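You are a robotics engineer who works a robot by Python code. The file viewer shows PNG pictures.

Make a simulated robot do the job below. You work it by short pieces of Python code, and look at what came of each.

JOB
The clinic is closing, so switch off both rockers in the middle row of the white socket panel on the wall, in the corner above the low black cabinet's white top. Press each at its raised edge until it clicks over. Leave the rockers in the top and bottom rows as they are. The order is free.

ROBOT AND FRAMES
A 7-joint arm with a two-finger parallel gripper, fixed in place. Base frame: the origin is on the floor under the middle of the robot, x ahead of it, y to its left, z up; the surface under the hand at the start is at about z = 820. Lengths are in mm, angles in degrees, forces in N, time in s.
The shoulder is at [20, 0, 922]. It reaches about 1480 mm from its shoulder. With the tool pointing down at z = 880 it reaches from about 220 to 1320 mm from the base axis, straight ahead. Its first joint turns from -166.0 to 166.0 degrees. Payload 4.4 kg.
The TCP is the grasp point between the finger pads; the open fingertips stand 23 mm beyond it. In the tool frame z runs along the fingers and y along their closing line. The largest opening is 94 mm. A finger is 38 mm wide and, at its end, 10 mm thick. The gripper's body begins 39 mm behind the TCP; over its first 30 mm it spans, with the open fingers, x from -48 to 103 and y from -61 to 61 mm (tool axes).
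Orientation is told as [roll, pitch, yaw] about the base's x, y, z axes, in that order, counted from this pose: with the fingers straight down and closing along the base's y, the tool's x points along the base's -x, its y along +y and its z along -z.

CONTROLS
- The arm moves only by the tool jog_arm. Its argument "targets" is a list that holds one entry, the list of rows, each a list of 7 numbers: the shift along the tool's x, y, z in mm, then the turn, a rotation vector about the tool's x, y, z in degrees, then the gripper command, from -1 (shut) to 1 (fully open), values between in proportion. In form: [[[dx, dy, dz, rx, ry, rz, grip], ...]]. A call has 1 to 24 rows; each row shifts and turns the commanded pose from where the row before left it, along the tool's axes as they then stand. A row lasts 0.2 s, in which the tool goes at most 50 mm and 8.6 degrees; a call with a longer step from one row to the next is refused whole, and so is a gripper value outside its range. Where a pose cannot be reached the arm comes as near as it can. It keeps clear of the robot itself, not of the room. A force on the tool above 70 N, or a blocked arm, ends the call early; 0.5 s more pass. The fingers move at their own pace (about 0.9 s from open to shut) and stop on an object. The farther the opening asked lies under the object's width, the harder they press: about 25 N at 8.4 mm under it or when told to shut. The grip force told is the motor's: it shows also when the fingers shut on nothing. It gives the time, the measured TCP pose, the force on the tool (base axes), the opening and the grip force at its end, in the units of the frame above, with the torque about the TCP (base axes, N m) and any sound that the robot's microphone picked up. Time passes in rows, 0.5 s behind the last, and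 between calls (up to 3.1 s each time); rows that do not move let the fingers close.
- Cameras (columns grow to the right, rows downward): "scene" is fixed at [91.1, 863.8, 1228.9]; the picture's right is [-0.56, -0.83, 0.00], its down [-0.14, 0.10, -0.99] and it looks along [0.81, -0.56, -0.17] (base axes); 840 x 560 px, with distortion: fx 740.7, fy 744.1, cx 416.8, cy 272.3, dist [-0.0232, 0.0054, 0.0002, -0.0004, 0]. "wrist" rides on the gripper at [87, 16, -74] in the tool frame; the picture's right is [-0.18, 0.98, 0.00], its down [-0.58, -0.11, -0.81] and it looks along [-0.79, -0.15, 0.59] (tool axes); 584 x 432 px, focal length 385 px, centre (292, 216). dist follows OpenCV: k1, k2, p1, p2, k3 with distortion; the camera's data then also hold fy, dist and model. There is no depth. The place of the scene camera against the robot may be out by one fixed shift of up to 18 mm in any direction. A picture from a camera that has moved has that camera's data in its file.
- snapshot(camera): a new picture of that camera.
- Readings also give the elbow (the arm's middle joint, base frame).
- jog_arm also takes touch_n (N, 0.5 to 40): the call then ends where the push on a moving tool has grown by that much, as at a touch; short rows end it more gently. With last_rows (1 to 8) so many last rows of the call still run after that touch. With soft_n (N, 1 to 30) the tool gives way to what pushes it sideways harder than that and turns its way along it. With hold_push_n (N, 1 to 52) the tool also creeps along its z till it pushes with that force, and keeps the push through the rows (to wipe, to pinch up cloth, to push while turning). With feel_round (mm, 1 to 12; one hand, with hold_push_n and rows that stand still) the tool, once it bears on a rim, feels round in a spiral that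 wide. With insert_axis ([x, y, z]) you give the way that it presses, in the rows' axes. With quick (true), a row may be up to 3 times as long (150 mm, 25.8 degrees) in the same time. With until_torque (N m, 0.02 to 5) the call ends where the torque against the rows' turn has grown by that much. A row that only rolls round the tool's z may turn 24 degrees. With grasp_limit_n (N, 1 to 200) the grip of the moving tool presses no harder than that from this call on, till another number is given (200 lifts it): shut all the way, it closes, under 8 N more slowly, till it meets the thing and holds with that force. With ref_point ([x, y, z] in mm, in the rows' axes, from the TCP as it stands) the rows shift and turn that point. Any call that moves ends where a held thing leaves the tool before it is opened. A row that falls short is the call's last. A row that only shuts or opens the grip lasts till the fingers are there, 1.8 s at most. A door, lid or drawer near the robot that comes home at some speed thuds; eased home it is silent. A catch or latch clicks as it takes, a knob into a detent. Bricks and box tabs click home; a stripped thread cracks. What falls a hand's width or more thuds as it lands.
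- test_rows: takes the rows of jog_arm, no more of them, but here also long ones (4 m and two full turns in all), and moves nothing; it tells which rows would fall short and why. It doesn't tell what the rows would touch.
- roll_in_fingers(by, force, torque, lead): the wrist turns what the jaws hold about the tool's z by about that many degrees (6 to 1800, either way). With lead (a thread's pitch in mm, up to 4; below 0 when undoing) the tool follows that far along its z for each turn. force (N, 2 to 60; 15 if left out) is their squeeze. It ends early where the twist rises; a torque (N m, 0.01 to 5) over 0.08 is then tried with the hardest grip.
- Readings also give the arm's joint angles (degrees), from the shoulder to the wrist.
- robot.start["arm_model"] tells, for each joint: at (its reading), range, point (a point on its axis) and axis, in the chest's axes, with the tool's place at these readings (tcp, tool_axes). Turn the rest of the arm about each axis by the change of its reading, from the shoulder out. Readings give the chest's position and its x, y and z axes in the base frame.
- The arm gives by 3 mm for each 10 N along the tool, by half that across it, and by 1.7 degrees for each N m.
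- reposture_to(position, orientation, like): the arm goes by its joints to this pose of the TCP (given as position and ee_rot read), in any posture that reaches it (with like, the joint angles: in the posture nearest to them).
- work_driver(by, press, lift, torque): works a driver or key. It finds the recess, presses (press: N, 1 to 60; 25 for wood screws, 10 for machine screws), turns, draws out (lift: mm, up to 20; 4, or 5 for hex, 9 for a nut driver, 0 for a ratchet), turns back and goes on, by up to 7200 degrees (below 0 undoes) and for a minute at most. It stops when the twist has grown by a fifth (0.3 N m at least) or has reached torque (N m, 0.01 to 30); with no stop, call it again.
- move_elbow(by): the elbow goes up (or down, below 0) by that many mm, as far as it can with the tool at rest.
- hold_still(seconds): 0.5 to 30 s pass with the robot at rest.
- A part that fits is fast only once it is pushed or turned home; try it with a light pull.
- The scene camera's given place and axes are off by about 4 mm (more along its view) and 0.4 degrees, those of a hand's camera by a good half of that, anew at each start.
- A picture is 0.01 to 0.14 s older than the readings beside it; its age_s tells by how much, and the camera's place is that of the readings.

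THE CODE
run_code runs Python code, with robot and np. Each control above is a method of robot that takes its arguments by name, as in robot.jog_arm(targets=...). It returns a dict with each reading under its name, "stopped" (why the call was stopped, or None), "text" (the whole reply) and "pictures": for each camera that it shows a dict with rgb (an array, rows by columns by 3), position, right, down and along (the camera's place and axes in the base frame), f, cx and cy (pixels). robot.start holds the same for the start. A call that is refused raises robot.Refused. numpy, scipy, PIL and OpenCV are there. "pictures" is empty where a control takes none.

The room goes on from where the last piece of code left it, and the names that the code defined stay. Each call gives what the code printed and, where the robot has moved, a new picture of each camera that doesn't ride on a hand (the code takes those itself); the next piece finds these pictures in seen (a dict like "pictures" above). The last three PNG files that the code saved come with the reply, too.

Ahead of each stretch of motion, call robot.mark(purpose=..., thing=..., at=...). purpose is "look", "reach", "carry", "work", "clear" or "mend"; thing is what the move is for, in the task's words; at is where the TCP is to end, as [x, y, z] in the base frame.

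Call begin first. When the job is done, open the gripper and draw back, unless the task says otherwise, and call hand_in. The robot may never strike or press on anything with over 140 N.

Request:
begin()

```text
The code runs in /workdir/runs/start0.
time_s: 0.0
position: [528.6, 595.5, 1175.7]
ee_rot: [0.0, 0.0, 0.1]
contact_force: [0.2, -0.1, -0.4]
moment: [0.0, 0.0, 0.0]
opening: 94.0
grasp_force: 0.1
joint angles: [-49.5, 6.4, 12.7, 94.8, 0.0, 66.1, 49.5]
elbow: [144.5, 147.9, 1563.5]
chest position: [1.0, -0.8, 921.6]
chest axes: [[1.0, 0.0004, 0.0], [-0.0004, 1.0, 0.0], [0.0, 0.0, 1.0]]
at 0 s; pictures: scene
```

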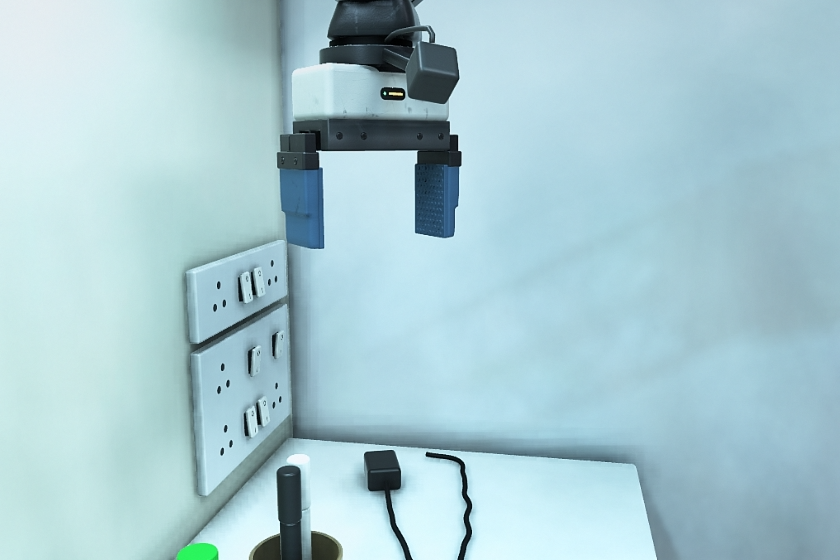

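```python
from PIL import Image
import cv2
print(robot.start.keys())
print(robot.start['arm_model'])
s=robot.snapshot(camera='scene'); S=s['pictures']['scene']
w=robot.snapshot(camera='wrist'); W=w['pictures']['wrist']
print({k:v for k,v in S.items() if k!='rgb'})
print({k:v for k,v in W.items() if k!='rgb'})
Image.fromarray(S['rgb']).crop((170,225,330,510)).resize((640,1140),Image.LANCZOS).save('a.png')
Image.fromarray(W['rgb']).resize((1168,864),Image.LANCZOS).save('b.png')
print(w['text'])
```

```text
dict_keys(['stopped', 'text', 'time_s', 'position', 'ee_rot', 'contact_force', 'moment', 'opening', 'grasp_force', 'joint angles', 'elbow', 'chest position', 'chest axes', 'pictures', 'arm_model'])
{'at': [-49.51, 6.37, 12.69, 94.8, 0.0, 66.13, 49.49], 'range': [[-164.0, 164.0], [-84.0, 118.0], [-26.0, 95.0], [2.0, 147.0], [-164.0, 164.0], [-115.0, 115.0], [-172.0, 172.0]], 'point': [[20.0, 0.0, -221.9], [20.0, 0.0, 0.0], [44.3, 28.5, 335.9], [146.1, 147.7, 639.4], [277.5, 301.6, 603.4], [529.4, 596.7, 431.7], [529.4, 596.7, 361.7]], 'axis': [[0.0, 0.0, -1.0], [-0.7606, 0.6493, 0.0], [-0.7606, 0.6493, 0.0], [-0.7606, 0.6493, 0.0], [0.5938, 0.6955, -0.4046], [-0.7606, 0.6493, 0.0], [0.0, 0.0, -1.0]], 'slides': [False, False, False, False, False, False, False], 'tcp': [529.4, 596.7, 254.7], 'tool_axes': [[-1.0, -0.0005, 0.0], [-0.0005, 1.0, 0.0], [0.0, 0.0, -1.0]]}
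{'position': array([  91.1,  863.8, 1228.9]), 'right': array([-0.5635, -0.8261,  0.    ]), 'down': array([-0.141 ,  0.0961, -0.9853]), 'along': array([ 0.814 , -0.5552, -0.1706]), 'f': 740.7, 'cx': 416.8, 'cy': 272.3, 'fy': 744.1, 'dist': array([-0.0232,  0.0054,  0.0002, -0.0004,  0.    ]), 'model': 'radial', 'age_s': 0.017}
{'position': array([ 441.7,  612.9, 1250.4]), 'right': array([ 0.1843,  0.9829, -0.0012]), 'down': array([ 0.5819, -0.1082,  0.806 ]), 'along': array([ 0.7921, -0.1493, -0.5919]), 'f': 385.0, 'cx': 292.0, 'cy': 216.0, 'age_s': 0.041}
taken
at 0 s; pictures: a.png, b.png
```

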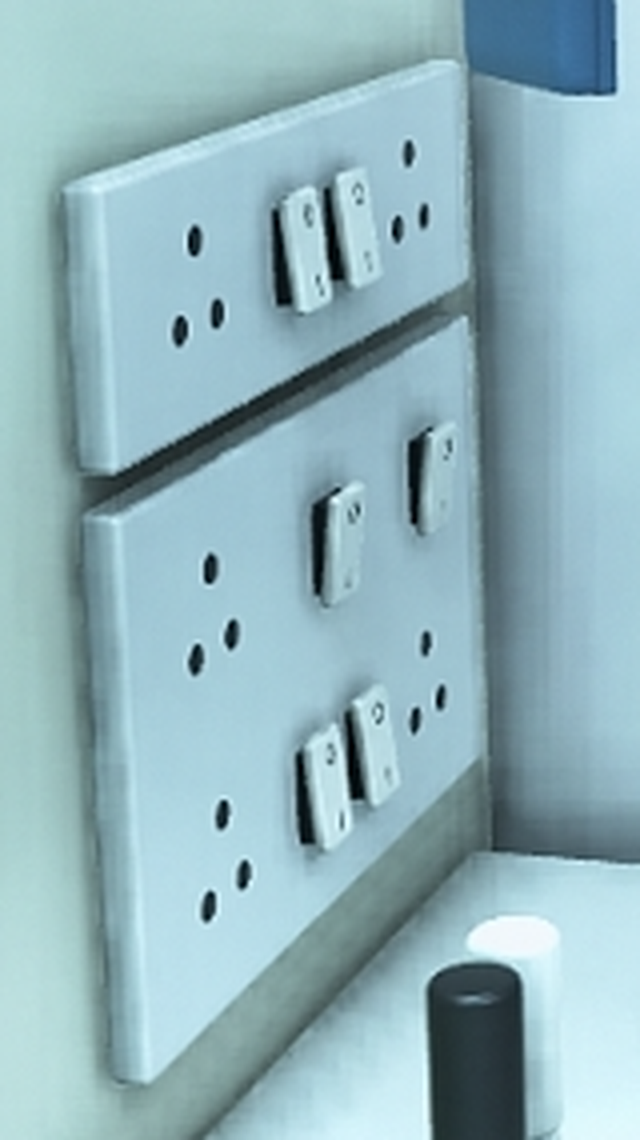

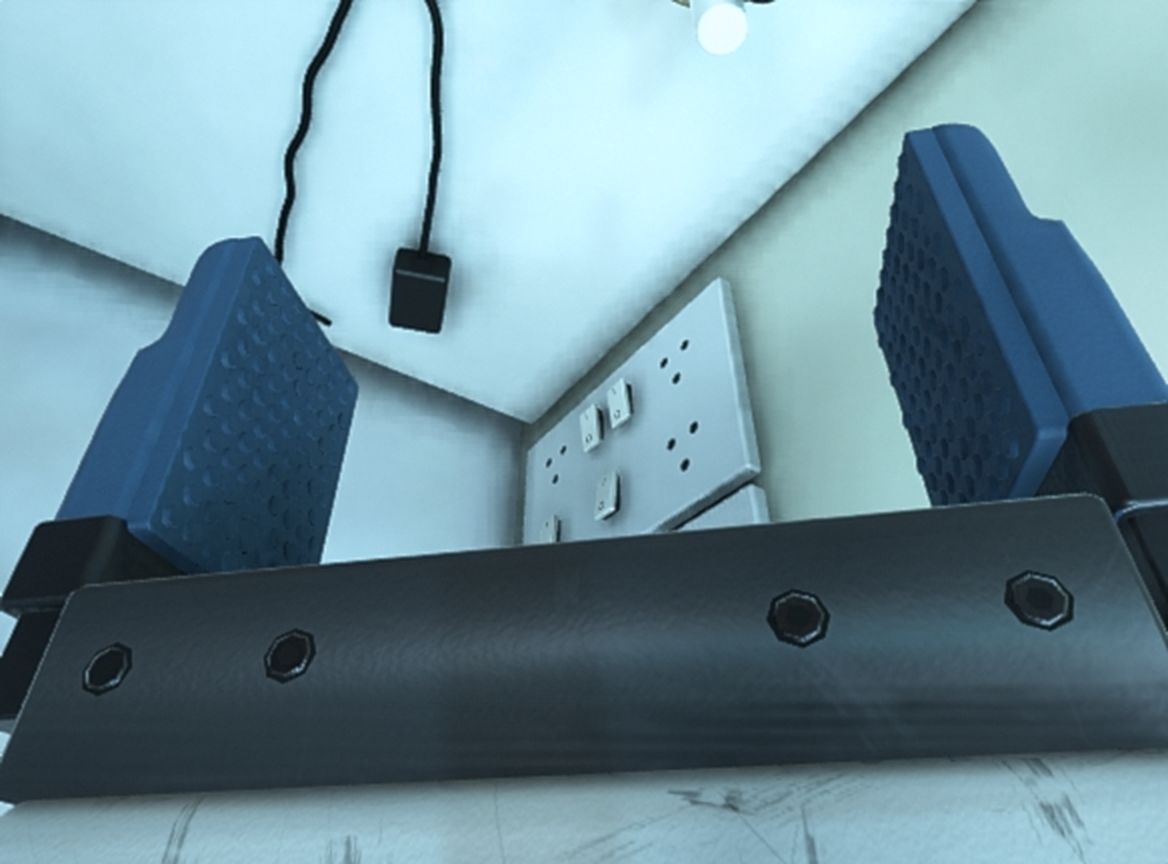

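```python
def ray(C,uv):
    u,v=uv
    if 'dist' in C:
        K=np.array([[C['f'],0,C['cx']],[0,C['fy'],C['cy']],[0,0,1]])
        x,y=cv2.undistortPoints(np.array([[[u,v]]],float),K,np.array(C['dist']))[0,0]
    else:
        x,y=(u-C['cx'])/C['f'],(v-C['cy'])/C['f']
    d=np.array(C['along'])+x*np.array(C['right'])+y*np.array(C['down'])
    return np.array(C['position'],float),d/np.linalg.norm(d)
def proj(C,P):
    q=np.array(P,float)-C['position']
    c=np.array([q@C['right'],q@C['down'],q@C['along']])
    if 'dist' in C:
        K=np.array([[C['f'],0,C['cx']],[0,C['fy'],C['cy']],[0,0,1]])
        return cv2.projectPoints(c[None],np.zeros(3),np.zeros(3),K,np.array(C['dist']))[0][0,0]
    return np.array([C['cx']+C['f']*c[0]/c[2],C['cy']+C['f']*c[1]/c[2]])
def tri(obs):
    A=np.zeros((3,3));b=np.zeros(3);R=[ray(C,uv) for C,uv in obs]
    for o,d in R:
        M=np.eye(3)-np.outer(d,d);A+=M;b+=M@o
    P=np.linalg.solve(A,b)
    return P,[float(np.linalg.norm(np.cross(P-o,d))) for o,d in R]
def blob(C,uv,r=4):
    g=C['rgb'].astype(float).mean(2)
    u,v=uv
    for _ in range(3):
        ui,vi=int(round(u)),int(round(v))
        p=g[vi-r:vi+r+1,ui-r:ui+r+1]
        w=np.clip(np.median(p)-p-0.25*(np.median(p)-p.min()),0,None)
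        yy,xx=np.mgrid[vi-r:vi+r+1,ui-r:ui+r+1]
        u,v=(w*xx).sum()/w.sum(),(w*yy).sum()/w.sum()
    return np.array([u,v])
sc=lambda x,y:(170+x/4-0.375,225+y/4-0.375)
wc=lambda x,y:(x/2-0.25,y/2-0.25)
pairs={'ml_top':(sc(210,569),wc(685,465)),'ml_l':(sc(196,660),wc(694,427)),'ml_r':(sc(232,634),wc(671,444)),
'bl_top':(sc(222,814),wc(676,378)),'bl_l':(sc(208,906),wc(685,345)),'bl_r':(sc(244,874),wc(663,362)),
'br_top':(sc(426,643),wc(555,479)),'br_l':(sc(415,720),wc(563,450)),'br_r':(sc(441,697),wc(548,462))}
H={};obsH={}
for k,(a,b) in pairs.items():
    a=blob(S,a);b=blob(W,b,3)
    P,e=tri([(S,a),(W,b)]);H[k]=P;obsH[k]=[(S,a),(W,b)]
    print(k,a.round(1),b.round(1),P.round(1),np.round(e,1))
for k,a,b in [('m1 O',sc(354,512),wc(604,505)),('corner',(293,438),wc(529,423)),('white pen',(298,459),wc(722,28)),('plate bl',sc(148,1082),wc(720,280)),('plate tl',sc(118,517),wc(752,468)),('adapter',(364,452),wc(441,333))]:
    P,e=tri([(S,a),(W,b)]);print(k,P.round(1),np.round(e,1))
X=np.array(list(H.values()));c=X.mean(0);print(c,np.linalg.svd(X-c))
Image.fromarray(W['rgb']).crop((250,130,400,290)).resize((900,960),Image.LANCZOS).save('b.png')
```

```text
ml_top [222.1 366.8] [342. 232.] [835.6 603.7 992.4] [4.3 4.3]
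ml_l [218.5 389.5] [346.4 213.3] [827.6 611.4 971. ] [4.3 4.3]
ml_r [227.4 383.2] [335.2 221.7] [842.5 596.2 971.1] [4.3 4.3]
bl_top [225.2 428.2] [337.8 188.9] [835.2 603.4 924. ] [4.3 4.3]
bl_l [221.8 451.2] [341.9 172.1] [827.5 611.1 902.4] [4.3 4.3]
bl_r [230.5 443.3] [331.5 181. ] [842.4 595.8 902.6] [4.3 4.3]
br_top [276.1 385.4] [277.3 239.2] [937.8 499.2 924.8] [3.9 3.9]
br_l [273.4 404.6] [281.2 224.6] [930.1 506.9 903.2] [4. 4.]
br_r [279.6 399. ] [274.  230.9] [945.5 491.7 903.1] [3.9 3.9]
m1 O [876.1 546.9 990. ] [3.5 3.5]
corner [978.5 462.  833. ] [1.5 1.5]
white pen [576.1 637.3 993.1] [4.1 4.1]
plate bl [804.1 638.2 869.6] [3.3 3.3]
plate tl [ 800.8  639.7 1021.3] [3.1 3.1]
adapter [825.2 437.1 861.6] [2.9 2.9]
[869.35775394 568.80298222 932.71799209] SVDResult(U=array([[-2.90785969e-01, -5.15426519e-01,  4.89563626e-01,
        -8.92819187e-02,  5.72786610e-02,  3.74829606e-01,
         2.73722445e-01,  4.26417942e-01, -4.00112675e-02],
       [-3.14569483e-01, -2.44852130e-01, -2.31325615e-01,
        -1.64023404e-01, -3.32714009e-01, -4.90508400e-01,
         2.58706041e-01,  8.48842658e-02,  5.79005183e-01],
       [-2.19061488e-01, -3.10567066e-01, -3.90516171e-01,
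         3.23614564e-01,  5.73367680e-01,  2.27089515e-01,
        -3.02521321e-01, -5.81948259e-02,  3.50863171e-01],
       [-2.07494344e-01,  2.44653314e-01,  2.03924967e-01,
         8.76820626e-01, -1.90274144e-01, -9.27455811e-02,
         1.70873790e-01,  1.04928517e-01,  4.09537725e-02],
       [-2.29756103e-01,  5.17451688e-01,  2.15170589e-01,
        -2.13814110e-01,  6.40302686e-01, -2.46515718e-01,
         2.83305185e-01,  1.38163443e-01,  1.31653085e-01],
       [-1.34188765e-01,  4.50427061e-01, -2.75881847e-01,
        -1.38658721e-01, -2.64572308e-01,  6.91300938e-01,
         1.98002300e-01,  6.98442178e-02,  3.02973902e-01],
       [ 4.47747615e-01, -2.07759926e-01, -2.59556145e-01,
         1.49161877e-01,  1.99833818e-01,  5.18513030e-02,
         7.65286831e-01, -1.86052261e-01, -6.19494918e-02],
       [ 4.25472352e-01,  6.53474656e-02, -2.57817283e-01,
         5.92152455e-02,  3.10652109e-02, -1.03978907e-01,
        -1.22736890e-01,  8.46636716e-01,  3.30462860e-02],
       [ 5.22636185e-01,  7.26113059e-04,  5.06437878e-01,
         2.97630727e-02,  1.34595353e-02,  8.10291797e-02,
        -1.31282862e-01, -1.45565259e-01,  6.51394200e-01]]), S=array([214.97175444,  86.86705852,   0.30267799]), Vh=array([[ 0.67656669, -0.68769948, -0.26330011],
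       [-0.18894886,  0.18346411, -0.96469645],
       [ 0.71172736,  0.70243174, -0.00581433]]))
at 0 s; pictures: b.png
```

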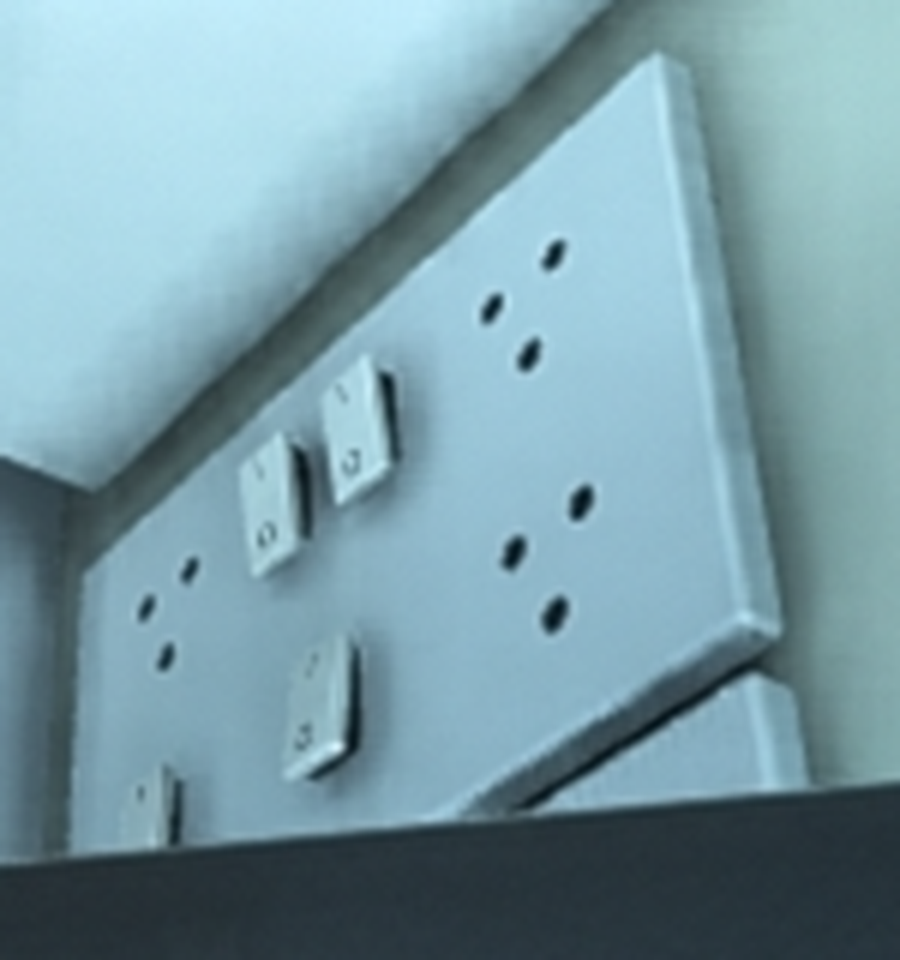

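```python
from scipy.spatial.transform import Rotation as Rot
from PIL import ImageDraw
R0=np.diag([-1.,1,-1])
def Rm(rpy): return Rot.from_euler('xyz',rpy,degrees=True).as_matrix()@R0
p0=np.array(robot.start['position']);Rs=Rm(robot.start['ee_rot'])
k=5;box=(265,110,475,260)
im=Image.fromarray(S['rgb']).crop(box).resize(((box[2]-box[0])*k,(box[3]-box[1])*k),Image.LANCZOS);d=ImageDraw.Draw(im)
im2=Image.fromarray(W['rgb']).resize((1168,864),Image.LANCZOS);d2=ImageDraw.Draw(im2)
for x in(-19,19):
  for y in(-57,-47,47,57):
    for z in (23,):
        P=p0+Rs@np.array([x,y,z]);u,v=proj(S,P);print((x,y,z),round(u,1),round(v,1))
        U,V=(u-box[0]+.5)*k,(v-box[1]+.5)*k;d.ellipse((U-3,V-3,U+3,V+3),fill='red')
        u,v=proj(W,P);U,V=u*2+1,v*2+1;d2.ellipse((U-3,V-3,U+3,V+3),fill='red')
im.save('a.png');im2.save('b.png')
def onz(C,uv,z):
    o,d=ray(C,uv);return o+d*(z-o[2])/d[2]
for z in (820,830):
  print(z)
  for n,uv in [('corner',(293,438)),('far right',(636,464)),('right front',(655,558)),('wall edge',(190,545))]: print(n,onz(S,uv,z).round(0))
  for n,uv in [('corner',wc(529,423)),('far',wc(0,213)),('wall',wc(975,0))]: print(' w',n,onz(W,uv,z).round(0))
```

```text
(-19, -57, 23) 431.7 245.2
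(-19, -47, 23) 421.0 246.2
(-19, 47, 23) 308.2 256.9
(-19, 57, 23) 294.9 258.1
(19, -57, 23) 462.4 251.1
(19, -47, 23) 451.3 252.3
(19, 47, 23) 334.5 264.2
(19, 57, 23) 320.6 265.6
820
corner [1010.  449.  820.]
far right [678. 118. 820.]
right front [519. 281. 820.]
wall edge [808. 660. 820.]
 w corner [994. 456. 820.]
 w far [697. 160. 820.]
 w wall [672. 782. 820.]
830
corner [987. 460. 830.]
far right [663. 136. 830.]
right front [509. 295. 830.]
wall edge [791. 665. 830.]
 w corner [981. 460. 830.]
 w far [691. 170. 830.]
 w wall [666. 778. 830.]
at 0 s; pictures: a.png, b.png
```

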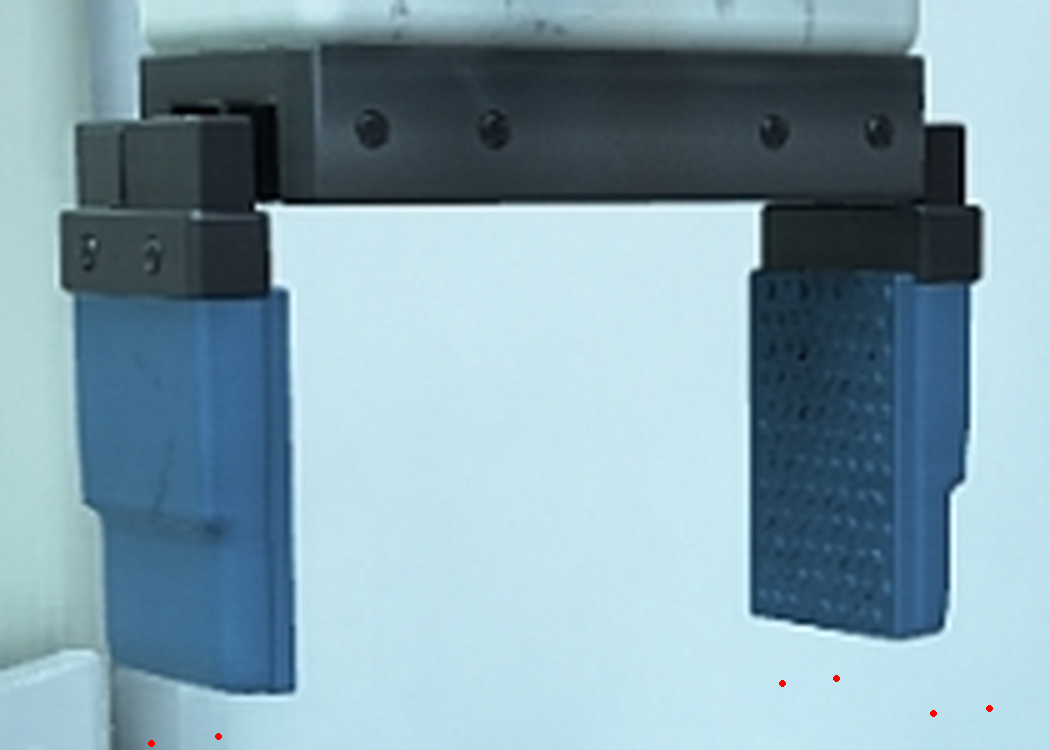

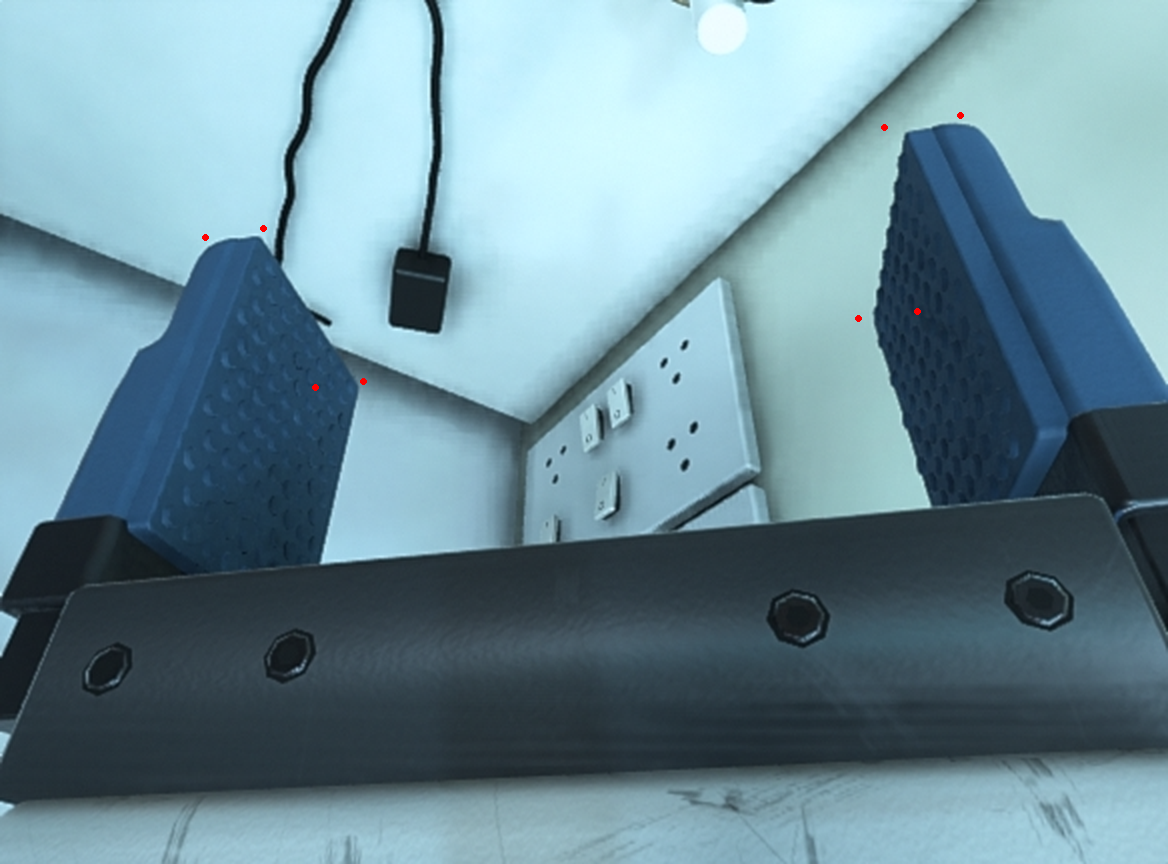

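```python
from scipy.optimize import least_squares
def adj(C,dp,rv):
    D=dict(C);R=Rot.from_rotvec(np.radians(rv)).as_matrix()
    D['position']=np.array(C['position'])+dp
    for k in('right','down','along'):D[k]=R@np.array(C[k])
    return D
fing=[((-19,-47.5,23),(414.5,232.1)),((19,-47.5,23),(443.5,237.1)),((19,47.5,23),(323.7,247.9))]
fingW=[((-19,-47.5,23),wc(358,387)),((19,-47.5,23),wc(260,236)),((19,47.5,23),wc(905,132)),((-19,47.5,23),wc(874,318))]
screwsS=[blob(S,(265+x/5-.5,110+y/5-.5),5) for x,y in[(372,129),(494,130),(773,131),(879,131)]]
screwsW=[wc(1039,600),wc(798,617),wc(289,655),wc(107,668)]
pts={k:{'S':v[0][1],0:v[1][1]} for k,v in obsH.items()}
for i in range(4):pts['screw%d'%i]={'S':screwsS[i],0:np.array(screwsW[i])}
pts['corner']={'S':np.array((293,438.)),0:np.array(wc(529,423))}
views={0:(W,Rs)}
def cams(x):
    Cs={'S':adj(S,x[0:3],x[3:6])}
    for i,(C,R) in views.items():Cs[i]=adj(C,R@x[6:9],R@x[9:12])
    return Cs
def bundle():
    names=list(pts)
    C0=cams(np.zeros(12))
    x0=np.concatenate([np.zeros(12)]+[tri([(C0[c],uv) for c,uv in pts[n].items()])[0] for n in names])
    def res(x):
        Cs=cams(x);r=[x[0:3]/10,x[3:6]/0.3,x[6:9]/1.7,x[9:12]/0.2]
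        for t,uv in fing:r.append((proj(Cs['S'],p0+Rs@np.array(t))-uv)/1.2)
        for t,uv in fingW:r.append((proj(Cs[0],p0+Rs@np.array(t))-uv)/3)
        for i,n in enumerate(names):
            P=x[12+3*i:15+3*i]
            for c,uv in pts[n].items():r.append((proj(Cs[c],P)-uv)/(1.5 if n=='corner' or 'screw' in n else 0.4))
            if n=='corner':r.append([(P[2]-820)/6])
        return np.concatenate(r)
    o=least_squares(res,x0)
    cov=np.linalg.inv(o.jac.T@o.jac);sd=np.sqrt(np.diag(cov))
    print('cost',o.cost,'cam',o.x[:12].round(2))
    return cams(o.x),{n:o.x[12+3*i:15+3*i] for i,n in enumerate(names)},o.x[:12],sd[12:15]
Cs,PP,xc,sd=bundle();print(sd)
def wallframe(PP):
    X=np.array([PP[k] for k in H]);c=X.mean(0)
    t=np.linalg.svd((X-c)[:,:2])[2][0];t=np.r_[t*np.sign(t[0]),0];n=np.array([-t[1],t[0],0])
    return t,n,c@n
t,n,D=wallframe(PP);print(t,n,D)
wf=lambda P:np.array([P@t,P@n-D,P[2]])
for k,P in PP.items():print(k,P.round(1),wf(P).round(1))
def onn(C,uv,off):
    o,d=ray(C,uv);return o+d*(D+off-o@n)/(d@n)
w6=lambda x,y:(250+x/6-.5,130+y/6-.5)
for nm,a,b in[('m1 O',sc(354,512),w6(304,738)),('m1 TL',sc(340,492),w6(340,745)),('m1 TR',sc(366,483),w6(284,778)),('m1 BL',sc(332,605),w6(343,632)),('m2 BL',sc(428,533),w6(166,762)),('b1 O',sc(330,754),w6(351,463)),('b2 O',sc(378,713),w6(266,536))]:
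    P,e=tri([(Cs['S'],a),(Cs[0],b)]);print(nm,wf(P).round(1),np.round(e,1))
print('m2 O',wf(onn(Cs['S'],sc(448,449),-10)))
for nm,uv in [('far',wc(0,213)),('wall',wc(975,0))]: print(nm,wf(onz(Cs[0],uv,PP['corner'][2])).round(0))
print(wf(onz(Cs['S'],(636,464),PP['corner'][2])))
print('pen',wf(tri([(Cs['S'],(298,459)),(Cs[0],wc(722,28))])[0]),'start',wf(p0))
for i in range(4):print(Rs.T@(PP['screw%d'%i]-p0))
Image.fromarray(S['rgb']).crop((235,320,300,385)).resize((1040,1040),Image.BICUBIC).save('a.png')
```

```text
cost 5.0625387972470435 cam [ -4.6   -4.63 -10.29  -0.02   0.02   0.06  -0.87  -1.25   2.46  -0.04
   0.02   0.03]
[4.4740756  1.2527774  2.52237034]
[ 0.7096141  -0.70459054  0.        ] [0.70459054 0.7096141  0.        ] 1019.0656993486276
ml_top [843.2 599.2 981.4] [1.762e+02 2.000e-01 9.814e+02]
ml_l [835.  607.  959.6] [164.9   0.  959.6]
ml_r [850.7 591.4 959.5] [186.9  -0.  959.5]
bl_top [843.3 598.8 911.4] [176.5   0.  911.4]
bl_l [835.2 606.7 889.5] [ 1.652e+02 -1.000e-01  8.895e+02]
bl_r [850.8 591.  889.5] [ 1.873e+02 -2.000e-01  8.895e+02]
br_top [951.3 491.5 910.5] [328.8   0.  910.5]
br_l [943.1 499.5 888.5] [ 3.173e+02 -1.000e-01  8.885e+02]
br_r [959.3 483.7 888.2] [3.400e+02 1.000e-01 8.882e+02]
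screw0 [ 501.9  635.1 1223.8] [ -91.4 -214.8 1223.8]
screw1 [ 502.1  617.5 1223.7] [ -78.8 -227.1 1223.7]
screw2 [ 503.1  573.7 1223.5] [ -47.2 -257.5 1223.5]
screw3 [ 502.6  556.1 1223.7] [ -35.2 -270.3 1223.7]
corner [989.9 454.1 817.9] [3.825e+02 6.000e-01 8.179e+02]
m1 O [252.5  -9.4 976.3] [0. 0.]
m1 TL [235.1 -12.5 987.5] [0.3 0.3]
m1 TR [259.9 -10.2 983.3] [0.3 0.3]
m1 BL [242.7  -5.3 950.9] [0.4 0.4]
m2 BL [315.4  -7.4 951.6] [0.1 0.1]
b1 O [234.4  -7.1 908. ] [0.3 0.3]
b2 O [270.8  -7.1 907.7] [0.1 0.1]
m2 O [328.23997506 -10.         975.80436662]
far [ 382. -415.  818.]
wall [-73.   9. 818.]
[ 379.23050294 -461.32808244  817.91450268]
pen [ -35.72846465 -161.48673319  981.527616  ] start [ -44.48165306 -224.04394333 1175.7       ]
[ 26.67590907  39.68082051 -48.14666391]
[ 26.45609645  22.07357195 -48.02756328]
[ 25.58446411 -21.76762549 -47.80079294]
[ 26.07193891 -39.37683632 -47.99319939]
at 0 s; pictures: a.png
```

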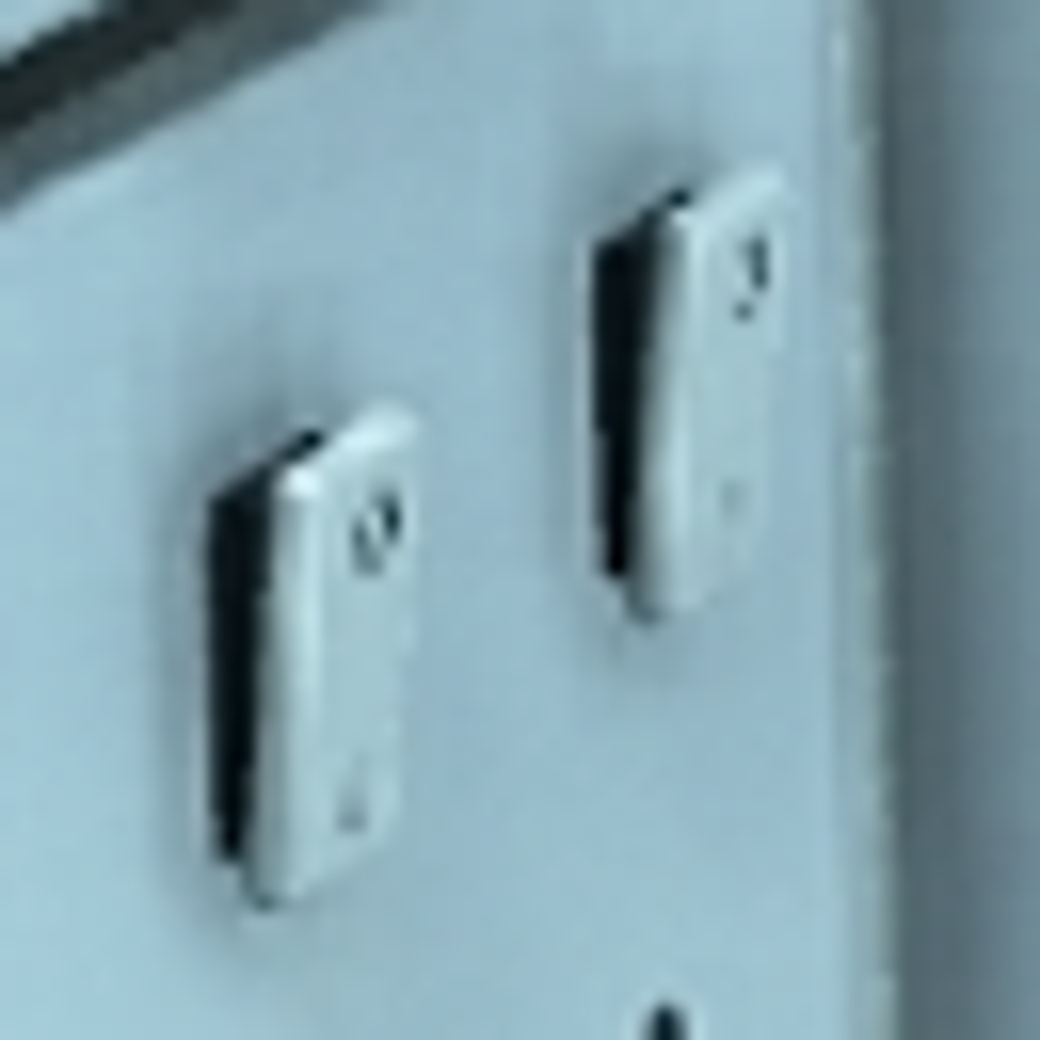

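```python
np.set_printoptions(suppress=True,precision=2)
TIP=np.array([-19.,5,23])
def Rtool(az,alpha,roll=0):
    return (Rot.from_euler('z',az,degrees=True)*Rot.from_euler('y',-(90-alpha),degrees=True)*Rot.from_euler('z',-roll,degrees=True)).as_matrix()@R0
def fw(a,b,z): return a*t+(D+b)*n+np.array([0,0,z])
def azim(p): return np.degrees(np.arctan2(p[1]+0.8,p[0]-21))
def mkrows(p,R,poses):
    rows=[]
    for q,Q,g in poses:
        rows.append([float(v) for v in np.r_[R.T@(q-p),Rot.from_matrix(R.T@Q).as_rotvec(degrees=True),g]]);p,R=q,Q
    return rows
def ease(N):
    s=np.arange(1,N+1)/N;return s*s*(3-2*s)
tip1=fw(245,-65,982)
p1=tip1.copy()
for _ in range(4):
    R1=Rtool(azim(p1),20);p1=tip1-R1@TIP
print(p1,azim(p1))
roll0=azim(p0)-0.1
poses=[]
for s in ease(18):
    q=p0+(p1-p0)*s
    poses.append((q,Rtool(azim(q),90-70*s,roll0*(1-s)),max(-1,1-2.4*s)))
rows=mkrows(p0,Rs,poses)
box=np.array([[x,y,z] for x in(-48,110) for y in(-65,65) for z in(-39,-110)]+[[x,y,23] for x in(-19,19) for y in(-57,57)])
for (q,Q,g),r in zip(poses,rows):
    B=np.array([wf(q+Q@b) for b in box]);print(wf(q).round(0),B.min(0).round(0),B.max(0).round(0),round(np.linalg.norm(r[:3]),1),round(np.linalg.norm(r[3:6]),1))
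print(robot.test_rows(targets=[rows])['text'])
```

```text
[824.62 485.56 972.01] 31.182849521389397
[ -42. -223. 1174.] [-166. -348. 1150.] [  38. -143. 1285.] 3.4 0.7
[ -35. -220. 1169.] [-158. -348. 1143.] [  46. -142. 1282.] 9.5 1.9
[ -23. -214. 1161.] [-146. -349. 1133.] [  58. -139. 1277.] 14.9 3.0
[  -8. -208. 1150.] [-130. -348. 1119.] [  73. -135. 1271.] 19.6 3.9
[  10. -199. 1137.] [-111. -347. 1103.] [  91. -132. 1262.] 23.5 4.7
[  30. -190. 1123.] [ -89. -345. 1086.] [ 111. -128. 1252.] 26.5 5.4
[  52. -180. 1107.] [ -66. -341. 1067.] [ 132. -125. 1238.] 28.9 5.9
[  75. -170. 1091.] [ -42. -335. 1049.] [ 155. -117. 1223.] 30.4 6.3
[  99. -159. 1074.] [ -17. -326. 1031.] [ 177. -108. 1205.] 31.2 6.5
[ 123. -148. 1057.] [   8. -317. 1004.] [ 199.  -99. 1185.] 31.2 6.6
[ 146. -137. 1040.] [  33. -305.  977.] [ 220.  -90. 1163.] 30.4 6.5
[ 168. -127. 1025.] [  57. -293.  953.] [ 240.  -82. 1141.] 28.9 6.2
[ 189. -118. 1010.] [  80. -281.  932.] [ 257.  -74. 1119.] 26.5 5.8
[ 207. -110.  998.] [ 101. -270.  915.] [ 272.  -67. 1099.] 23.5 5.1
[ 222. -103.  987.] [ 119. -260.  901.] [ 284.  -61. 1081.] 19.6 4.3
[233. -98. 979.] [ 133. -253.  890.] [ 296.  -56. 1067.] 14.9 3.3
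[240. -95. 974.] [ 143. -248.  884.] [ 303.  -53. 1058.] 9.5 2.1
[243. -93. 972.] [ 146. -246.  882.] [ 305.  -52. 1055.] 3.4 0.7
every row is in reach
at 0 s; pictures: scene
```

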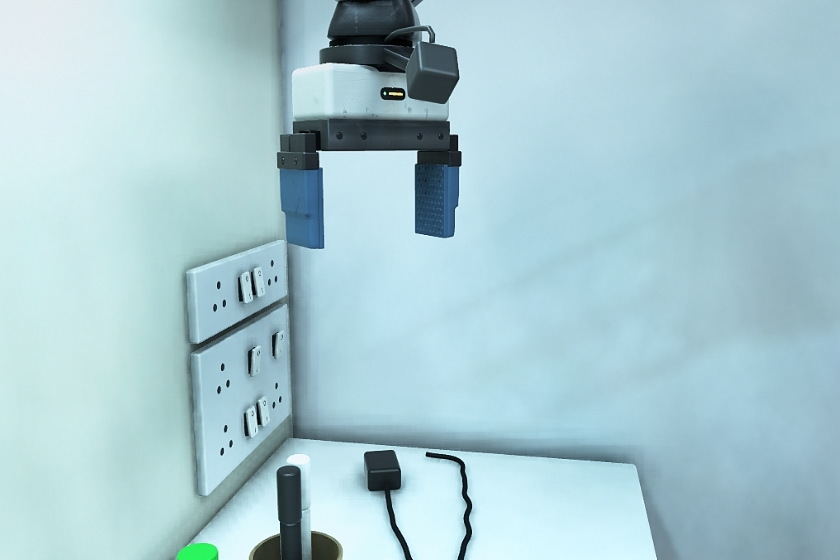

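```python
robot.mark(purpose='reach',thing='left rocker in the middle row',at=[float(v) for v in p1])
r=robot.jog_arm(targets=[rows]);print(r['text'])
def pose(r): return np.array(r['position'],float),Rm(r['ee_rot'])
pa,Ra=pose(r);print(wf(pa+Ra@TIP))
W1=robot.snapshot(camera='wrist')['pictures']['wrist'];S1=robot.snapshot(camera='scene')['pictures']['scene']
C1=adj(W1,Ra@xc[6:9],Ra@xc[9:12])
im=Image.fromarray(W1['rgb']).resize((1168,864),Image.LANCZOS);d=ImageDraw.Draw(im)
for P in [PP[k] for k in H]+[fw(252.5,-9.5,976),fw(328.5,-9.5,976)]:
    u,v=proj(C1,P);U,V=u*2+1,v*2+1;d.ellipse((U-2,V-2,U+2,V+2),fill='red')
im.save('b.png')
```

```text
time_s: 4.1
position: [824.9, 486.9, 974.7]
ee_rot: [-0.3, -70.1, 31.5]
contact_force: [-0.1, -0.5, 0.5]
moment: [0.03, 0.02, -0.02]
opening: 0.0
grasp_force: 19.5
joint angles: [-31.2, 12.7, 28.1, 98.7, -0.1, -29.6, 0.0]
elbow: [302.2, 171.6, 1474.8]
joints allow a turn about the tool's z of: [170.0, -170.0]
chest position: [1.0, -0.8, 921.6]
chest axes: [[1.0, -0.0001, 0.0], [0.0001, 1.0, 0.0], [0.0, 0.0, 1.0]]
[244.22 -63.86 984.73]
at 4 s; pictures: scene, b.png
```

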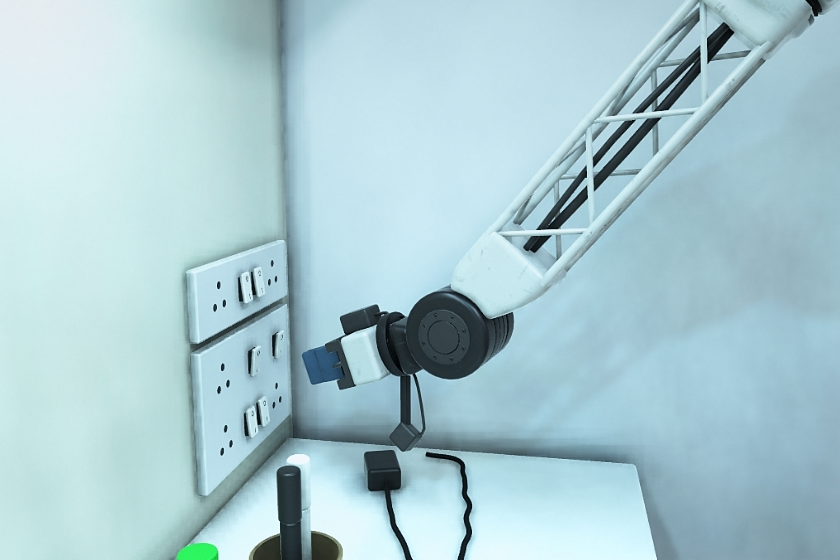

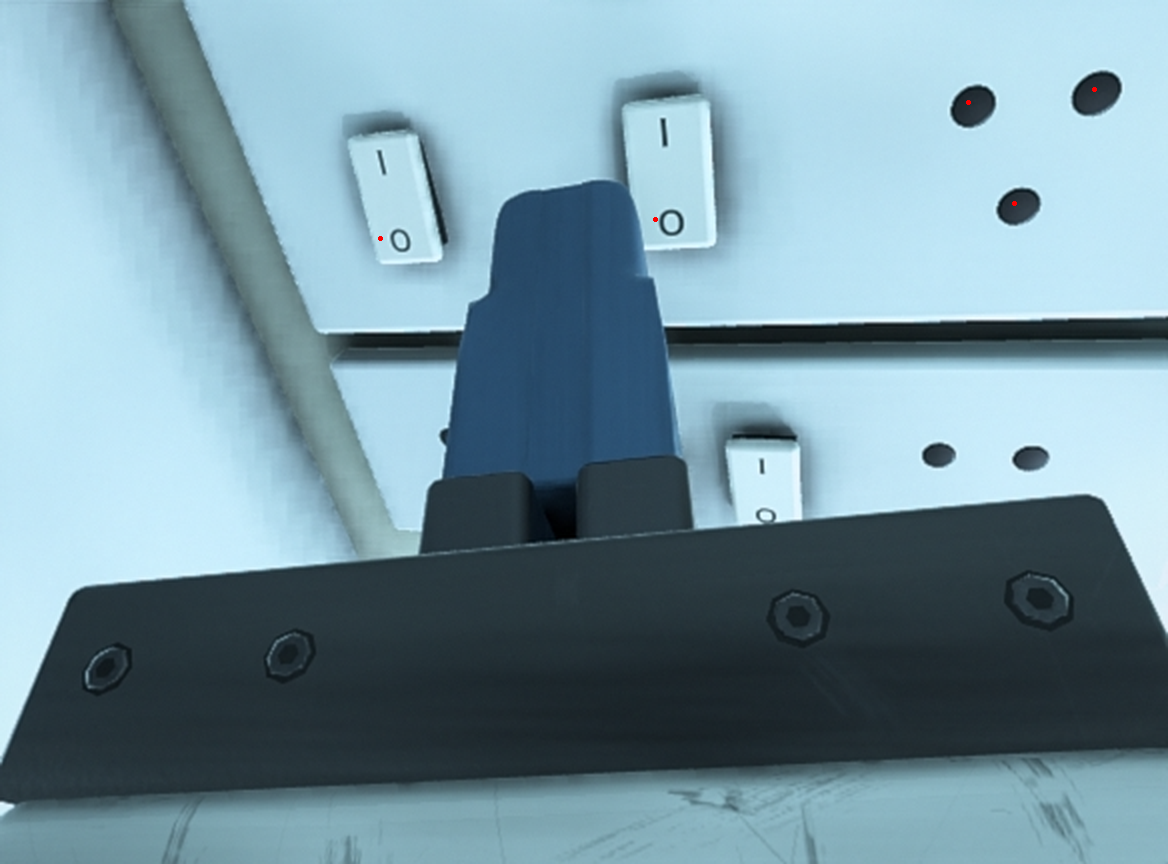

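```python
print(W1['position'],pa+Ra@np.array([87,16,-74]),Rs.T@(W['position']-p0),Ra.T@(W1['position']-pa))
views[1]=(W1,Ra)
for k,uv in [('ml_top',(1018,206)),('ml_l',(1096,93)),('ml_r',(973,106))]: pts[k][1]=blob(W1,wc(*uv),18)
s16=lambda x,y:np.array((235+x/16-.5,320+y/16-.5))
pts['m1O']={'S':s16(378,530),0:np.array(w6(304,738)),1:np.array(wc(671,222))}
pts['m1I']={'S':s16(354,803),0:np.array(w6(313,665)),1:np.array(wc(664,132))}
pts['m2O']={'S':s16(750,278),1:np.array(wc(400.5,240))}
pts['m2I']={'S':s16(733,510),0:np.array(w6(141,796)),1:np.array(wc(381,162))}
pts['tl_l']={'S':blob(S,sc(180,330)),1:blob(W1,wc(1030,458),14)}
pts['tl_r']={'S':blob(S,sc(217,313)),1:blob(W1,wc(938,455),14)}
pts['t1O']={'S':np.array(sc(309,215)),1:np.array(wc(766,516))}
Cs,PP,xc,sd=bundle();print(sd)
t,n,D=wallframe(PP);print(t,n,D)
for k,P in PP.items():print(k,P.round(1),wf(P).round(1),[ (c,(proj(Cs[c],P)-uv).round(1)) for c,uv in pts[k].items()])
for nm,uv,off in [('m1 TL',(716,245),-11),('m1 BL',(710,95),-6),('m1 BR',(623,102),-6),('m2 TL',(442,261),-11),('m2 TR',(380,264),-11),('m2 BL',(415,130),-6),('m2 BR',(347,137),-6),('plate edge',(316,331),0),('wall corner',(240,300),10),('wall corner',(115,10),10)]:
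    print(nm,wf(onn(Cs[1],wc(*uv),off)))
k=10;bx=(290,325,370,400)
im=Image.fromarray(S1['rgb']).crop(bx).resize(((bx[2]-bx[0])*k,(bx[3]-bx[1])*k),Image.LANCZOS);d=ImageDraw.Draw(im)
for x in(-19,19):
  for y in(-10,0,10):
    u,v=proj(Cs['S'],pa+Ra@np.array([x,y,23]));U,V=(u-bx[0]+.5)*k,(v-bx[1]+.5)*k;d.ellipse((U-3,V-3,U+3,V+3),fill='red')
    print(x,y,proj(Cs[1],pa+Ra@np.array([x,y,23]))*2)
im.save('a.png')
```

```text
[732.3 449.8 916.6] [731.83 449.09 918.05] [ 86.87  17.55 -74.7 ] [ 88.1   16.37 -72.78]
cost 13.017410396721887 cam [ -7.29  -6.71 -10.62   0.04  -0.11   0.41  -0.25  -2.03   1.69  -0.22
  -0.03  -0.34]
[0.52 0.68 0.55]
[ 0.71 -0.7   0.  ] [0.7  0.71 0.  ] 1020.2935982029657
ml_top [843.  601.8 982.4] [178.3   0.1 982.4] [('S', array([ 0. , -0.1])), (0, array([-0.,  0.])), (1, array([ 0. , -0.1]))]
ml_l [835.2 609.6 960.5] [167.2   0.1 960.5] [('S', array([ 0. , -0.1])), (0, array([-0.1,  0.1])), (1, array([ 0., -0.]))]
ml_r [850.8 594.1 960.6] [189.2  -0.  960.6] [('S', array([ 0. , -0.2])), (0, array([-0.1,  0.1])), (1, array([ 0. , -0.1]))]
bl_top [843.1 601.7 912.4] [178.4   0.1 912.4] [('S', array([0., 0.])), (0, array([0., 0.]))]
bl_l [835.  609.6 890.5] [167.1  -0.  890.5] [('S', array([0., 0.])), (0, array([0., 0.]))]
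bl_r [850.6 594.  890.5] [189.2  -0.2 890.5] [('S', array([0., 0.])), (0, array([0.1, 0. ]))]
br_top [951.1 495.3 911.8] [330.   -0.  911.8] [('S', array([-0., -0.])), (0, array([-0., -0.]))]
br_l [942.8 503.3 889.9] [318.5  -0.1 889.9] [('S', array([0.1, 0. ])), (0, array([0.1, 0.1]))]
br_r [959.  487.7 889.6] [341.    0.1 889.6] [('S', array([0., 0.])), (0, array([0., 0.]))]
screw0 [ 501.8  635.1 1224.4] [ -88.2 -215.7 1224.4] [('S', array([-0.4, -0.9])), (0, array([-0.1, -0.2]))]
screw1 [ 502.4  617.3 1224.2] [ -75.3 -228.  1224.2] [('S', array([-0.4, -0.6])), (0, array([-0.1, -0.1]))]
screw2 [ 503.8  572.7 1223.8] [ -43.  -258.7 1223.8] [('S', array([0.2, 0. ])), (0, array([0.1, 0. ]))]
screw3 [ 503.   555.2 1224.1] [ -31.3 -271.8 1224.1] [('S', array([ 1. , -0.4])), (0, array([ 0.2, -0. ]))]
corner [990.7 458.1 818.8] [384.4   1.3 818.8] [('S', array([-1. , -0.6])), (0, array([-1.2, -0.9]))]
m1O [889.  542.3 977.8] [252.8 -10.1 977.8] [('S', array([-0.,  0.])), (0, array([ 0.3, -0.4])), (1, array([-0.1,  0.1]))]
m1I [890.5 544.1 957.6] [252.6  -7.8 957.6] [('S', array([ 0.2, -0.6])), (0, array([ 0.1, -0.2])), (1, array([ 0. , -0.2]))]
m2O [941.4 489.7 977.7] [327.1 -10.8 977.7] [('S', array([ 0., -0.])), (1, array([ 0., -0.]))]
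m2I [943.6 491.2 957.8] [327.5  -8.2 957.8] [('S', array([-0.2,  0.4])), (0, array([0. , 0.1])), (1, array([-0.1,  0.2]))]
tl_l [ 835.4  609.5 1050.2] [ 167.4    0.2 1050.2] [('S', array([-0.1,  0.2])), (1, array([-0. ,  0.1]))]
tl_r [ 850.8  594.  1050.2] [ 189.3   -0.  1050.2] [('S', array([-0.1,  0.2])), (1, array([-0. ,  0.1]))]
t1O [ 877.7  556.7 1069.4] [ 234.6   -7.8 1069.4] [('S', array([-0.1,  0.1])), (1, array([-0. ,  0.1]))]
m1 TL [242.36 -11.   983.62]
m1 BL [242.04  -6.   951.39]
m1 BR [261.75  -6.   950.69]
m2 TL [316.19 -11.   984.14]
m2 TR [335.79 -11.   984.1 ]
m2 BL [316.37  -6.   951.41]
m2 BR [336.69  -6.   951.16]
plate edge [ 376.23    0.   1009.99]
wall corner [ 411.84   10.   1002.7 ]
wall corner [410.01  10.   913.66]
-19 -10 [556.05 375.31]
-19 0 [608.91 368.78]
-19 10 [662.84 362.11]
19 -10 [502.54 210.29]
19 0 [568.87 199.93]
19 10 [636.89 189.31]
at 4 s; pictures: a.png
```

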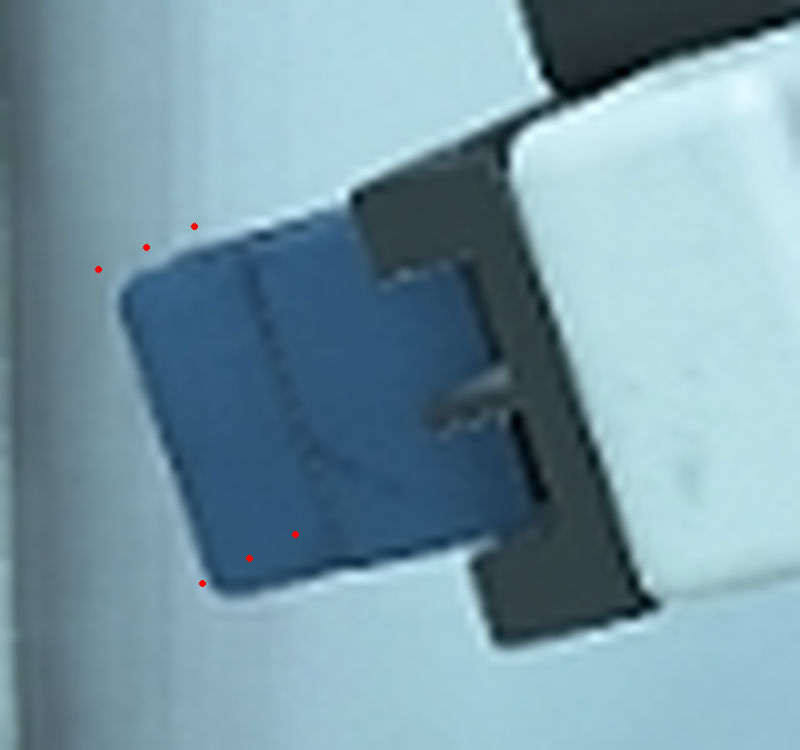

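```python
cmd=[p1.copy(),R1.copy()]
def go(tips,Rs_,g=-1,**kw):
    gs=g if hasattr(g,'__len__') else [g]*len(tips)
    poses=[(T-Q@TIP,Q,gg) for T,Q,gg in zip(tips,Rs_,gs)]
    r=robot.jog_arm(targets=[mkrows(cmd[0],cmd[1],poses)],**kw)
    cmd[0],cmd[1]=poses[-1][0],poses[-1][1]
    p,R=pose(r);print(r['text']);print('stopped',r['stopped'],'tip',wf(p+R@TIP),'cmd',wf(tips[-1]));print()
    return r
fl=lambda v:[float(x) for x in v]
T0=p1+R1@TIP;Ta=fw(252.5,-17,979.5);Tb=fw(252.5,-4.5,979.5)
robot.mark(purpose='reach',thing='left rocker in the middle row',at=fl(Ta-R1@TIP))
r=go([T0+(Ta-T0)*s for s in ease(5)],[R1]*5)
p,R=pose(r);err=wf(p+R@TIP)-wf(Ta)
if r['stopped'] is None and np.abs(err).max()<3.5:
    robot.mark(purpose='work',thing='left rocker in the middle row',at=fl(Tb-R1@TIP))
    ns=[-15,-13,-11.5,-10.2,-9,-8,-7,-6.1,-5.3,-4.5]
    r=go([fw(252.5,b,979.5) for b in ns],[R1]*len(ns),touch_n=9)
S2=robot.snapshot(camera='scene')['pictures']['scene'];W2=robot.snapshot(camera='wrist')['pictures']['wrist']
Image.fromarray(S2['rgb']).crop((225,310,325,410)).resize((1000,1000),Image.BICUBIC).save('a.png')
Image.fromarray(W2['rgb']).resize((1168,864),Image.LANCZOS).save('b.png')
```

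```text
time_s: 5.5
position: [863.6, 520.7, 970.7]
ee_rot: [0.1, -70.0, 31.1]
contact_force: [0.6, -0.3, 0.3]
moment: [-0.02, 0.01, 0.01]
opening: 0.0
grasp_force: 19.5
joint angles: [-31.8, 16.7, 27.0, 93.7, 1.1, -27.3, -0.8]
elbow: [332.9, 193.6, 1458.8]
joints allow a turn about the tool's z of: [170.0, -170.0]
chest position: [1.0, -0.8, 921.6]
chest axes: [[1.0, 0.0, 0.0], [0.0, 1.0, 0.0], [0.0, 0.0, 1.0]]
stopped None tip [251.93 -14.83 980.69] cmd [252.5 -17.  979.5]

time_s: 8.2
position: [870.6, 525.8, 972.0]
ee_rot: [0.2, -70.0, 31.0]
contact_force: [-0.9, -2.7, 1.2]
moment: [0.02, -0.01, -0.01]
opening: 0.0
grasp_force: 19.7
joint angles: [-31.8, 17.3, 26.8, 92.8, 1.3, -26.9, -0.9]
elbow: [332.5, 197.8, 1450.6]
joints allow a turn about the tool's z of: [170.0, -170.0]
chest position: [1.0, -0.8, 921.6]
chest axes: [[1.0, 0.0, 0.0], [0.0, 1.0, 0.0], [0.0, 0.0, 1.0]]
heard: click
stopped in row 10: the force on the tool changed by as much as was asked; the commanded pose now lies on the row's line, as far along as the tool got
stopped stopped in row 10: the force on the tool changed by as much as was asked; the commanded pose now lies on the row's line, as far along as the tool got tip [253.34  -6.28 981.99] cmd [252.5  -4.5 979.5]
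at 8 s; pictures: scene, a.png, b.png
```

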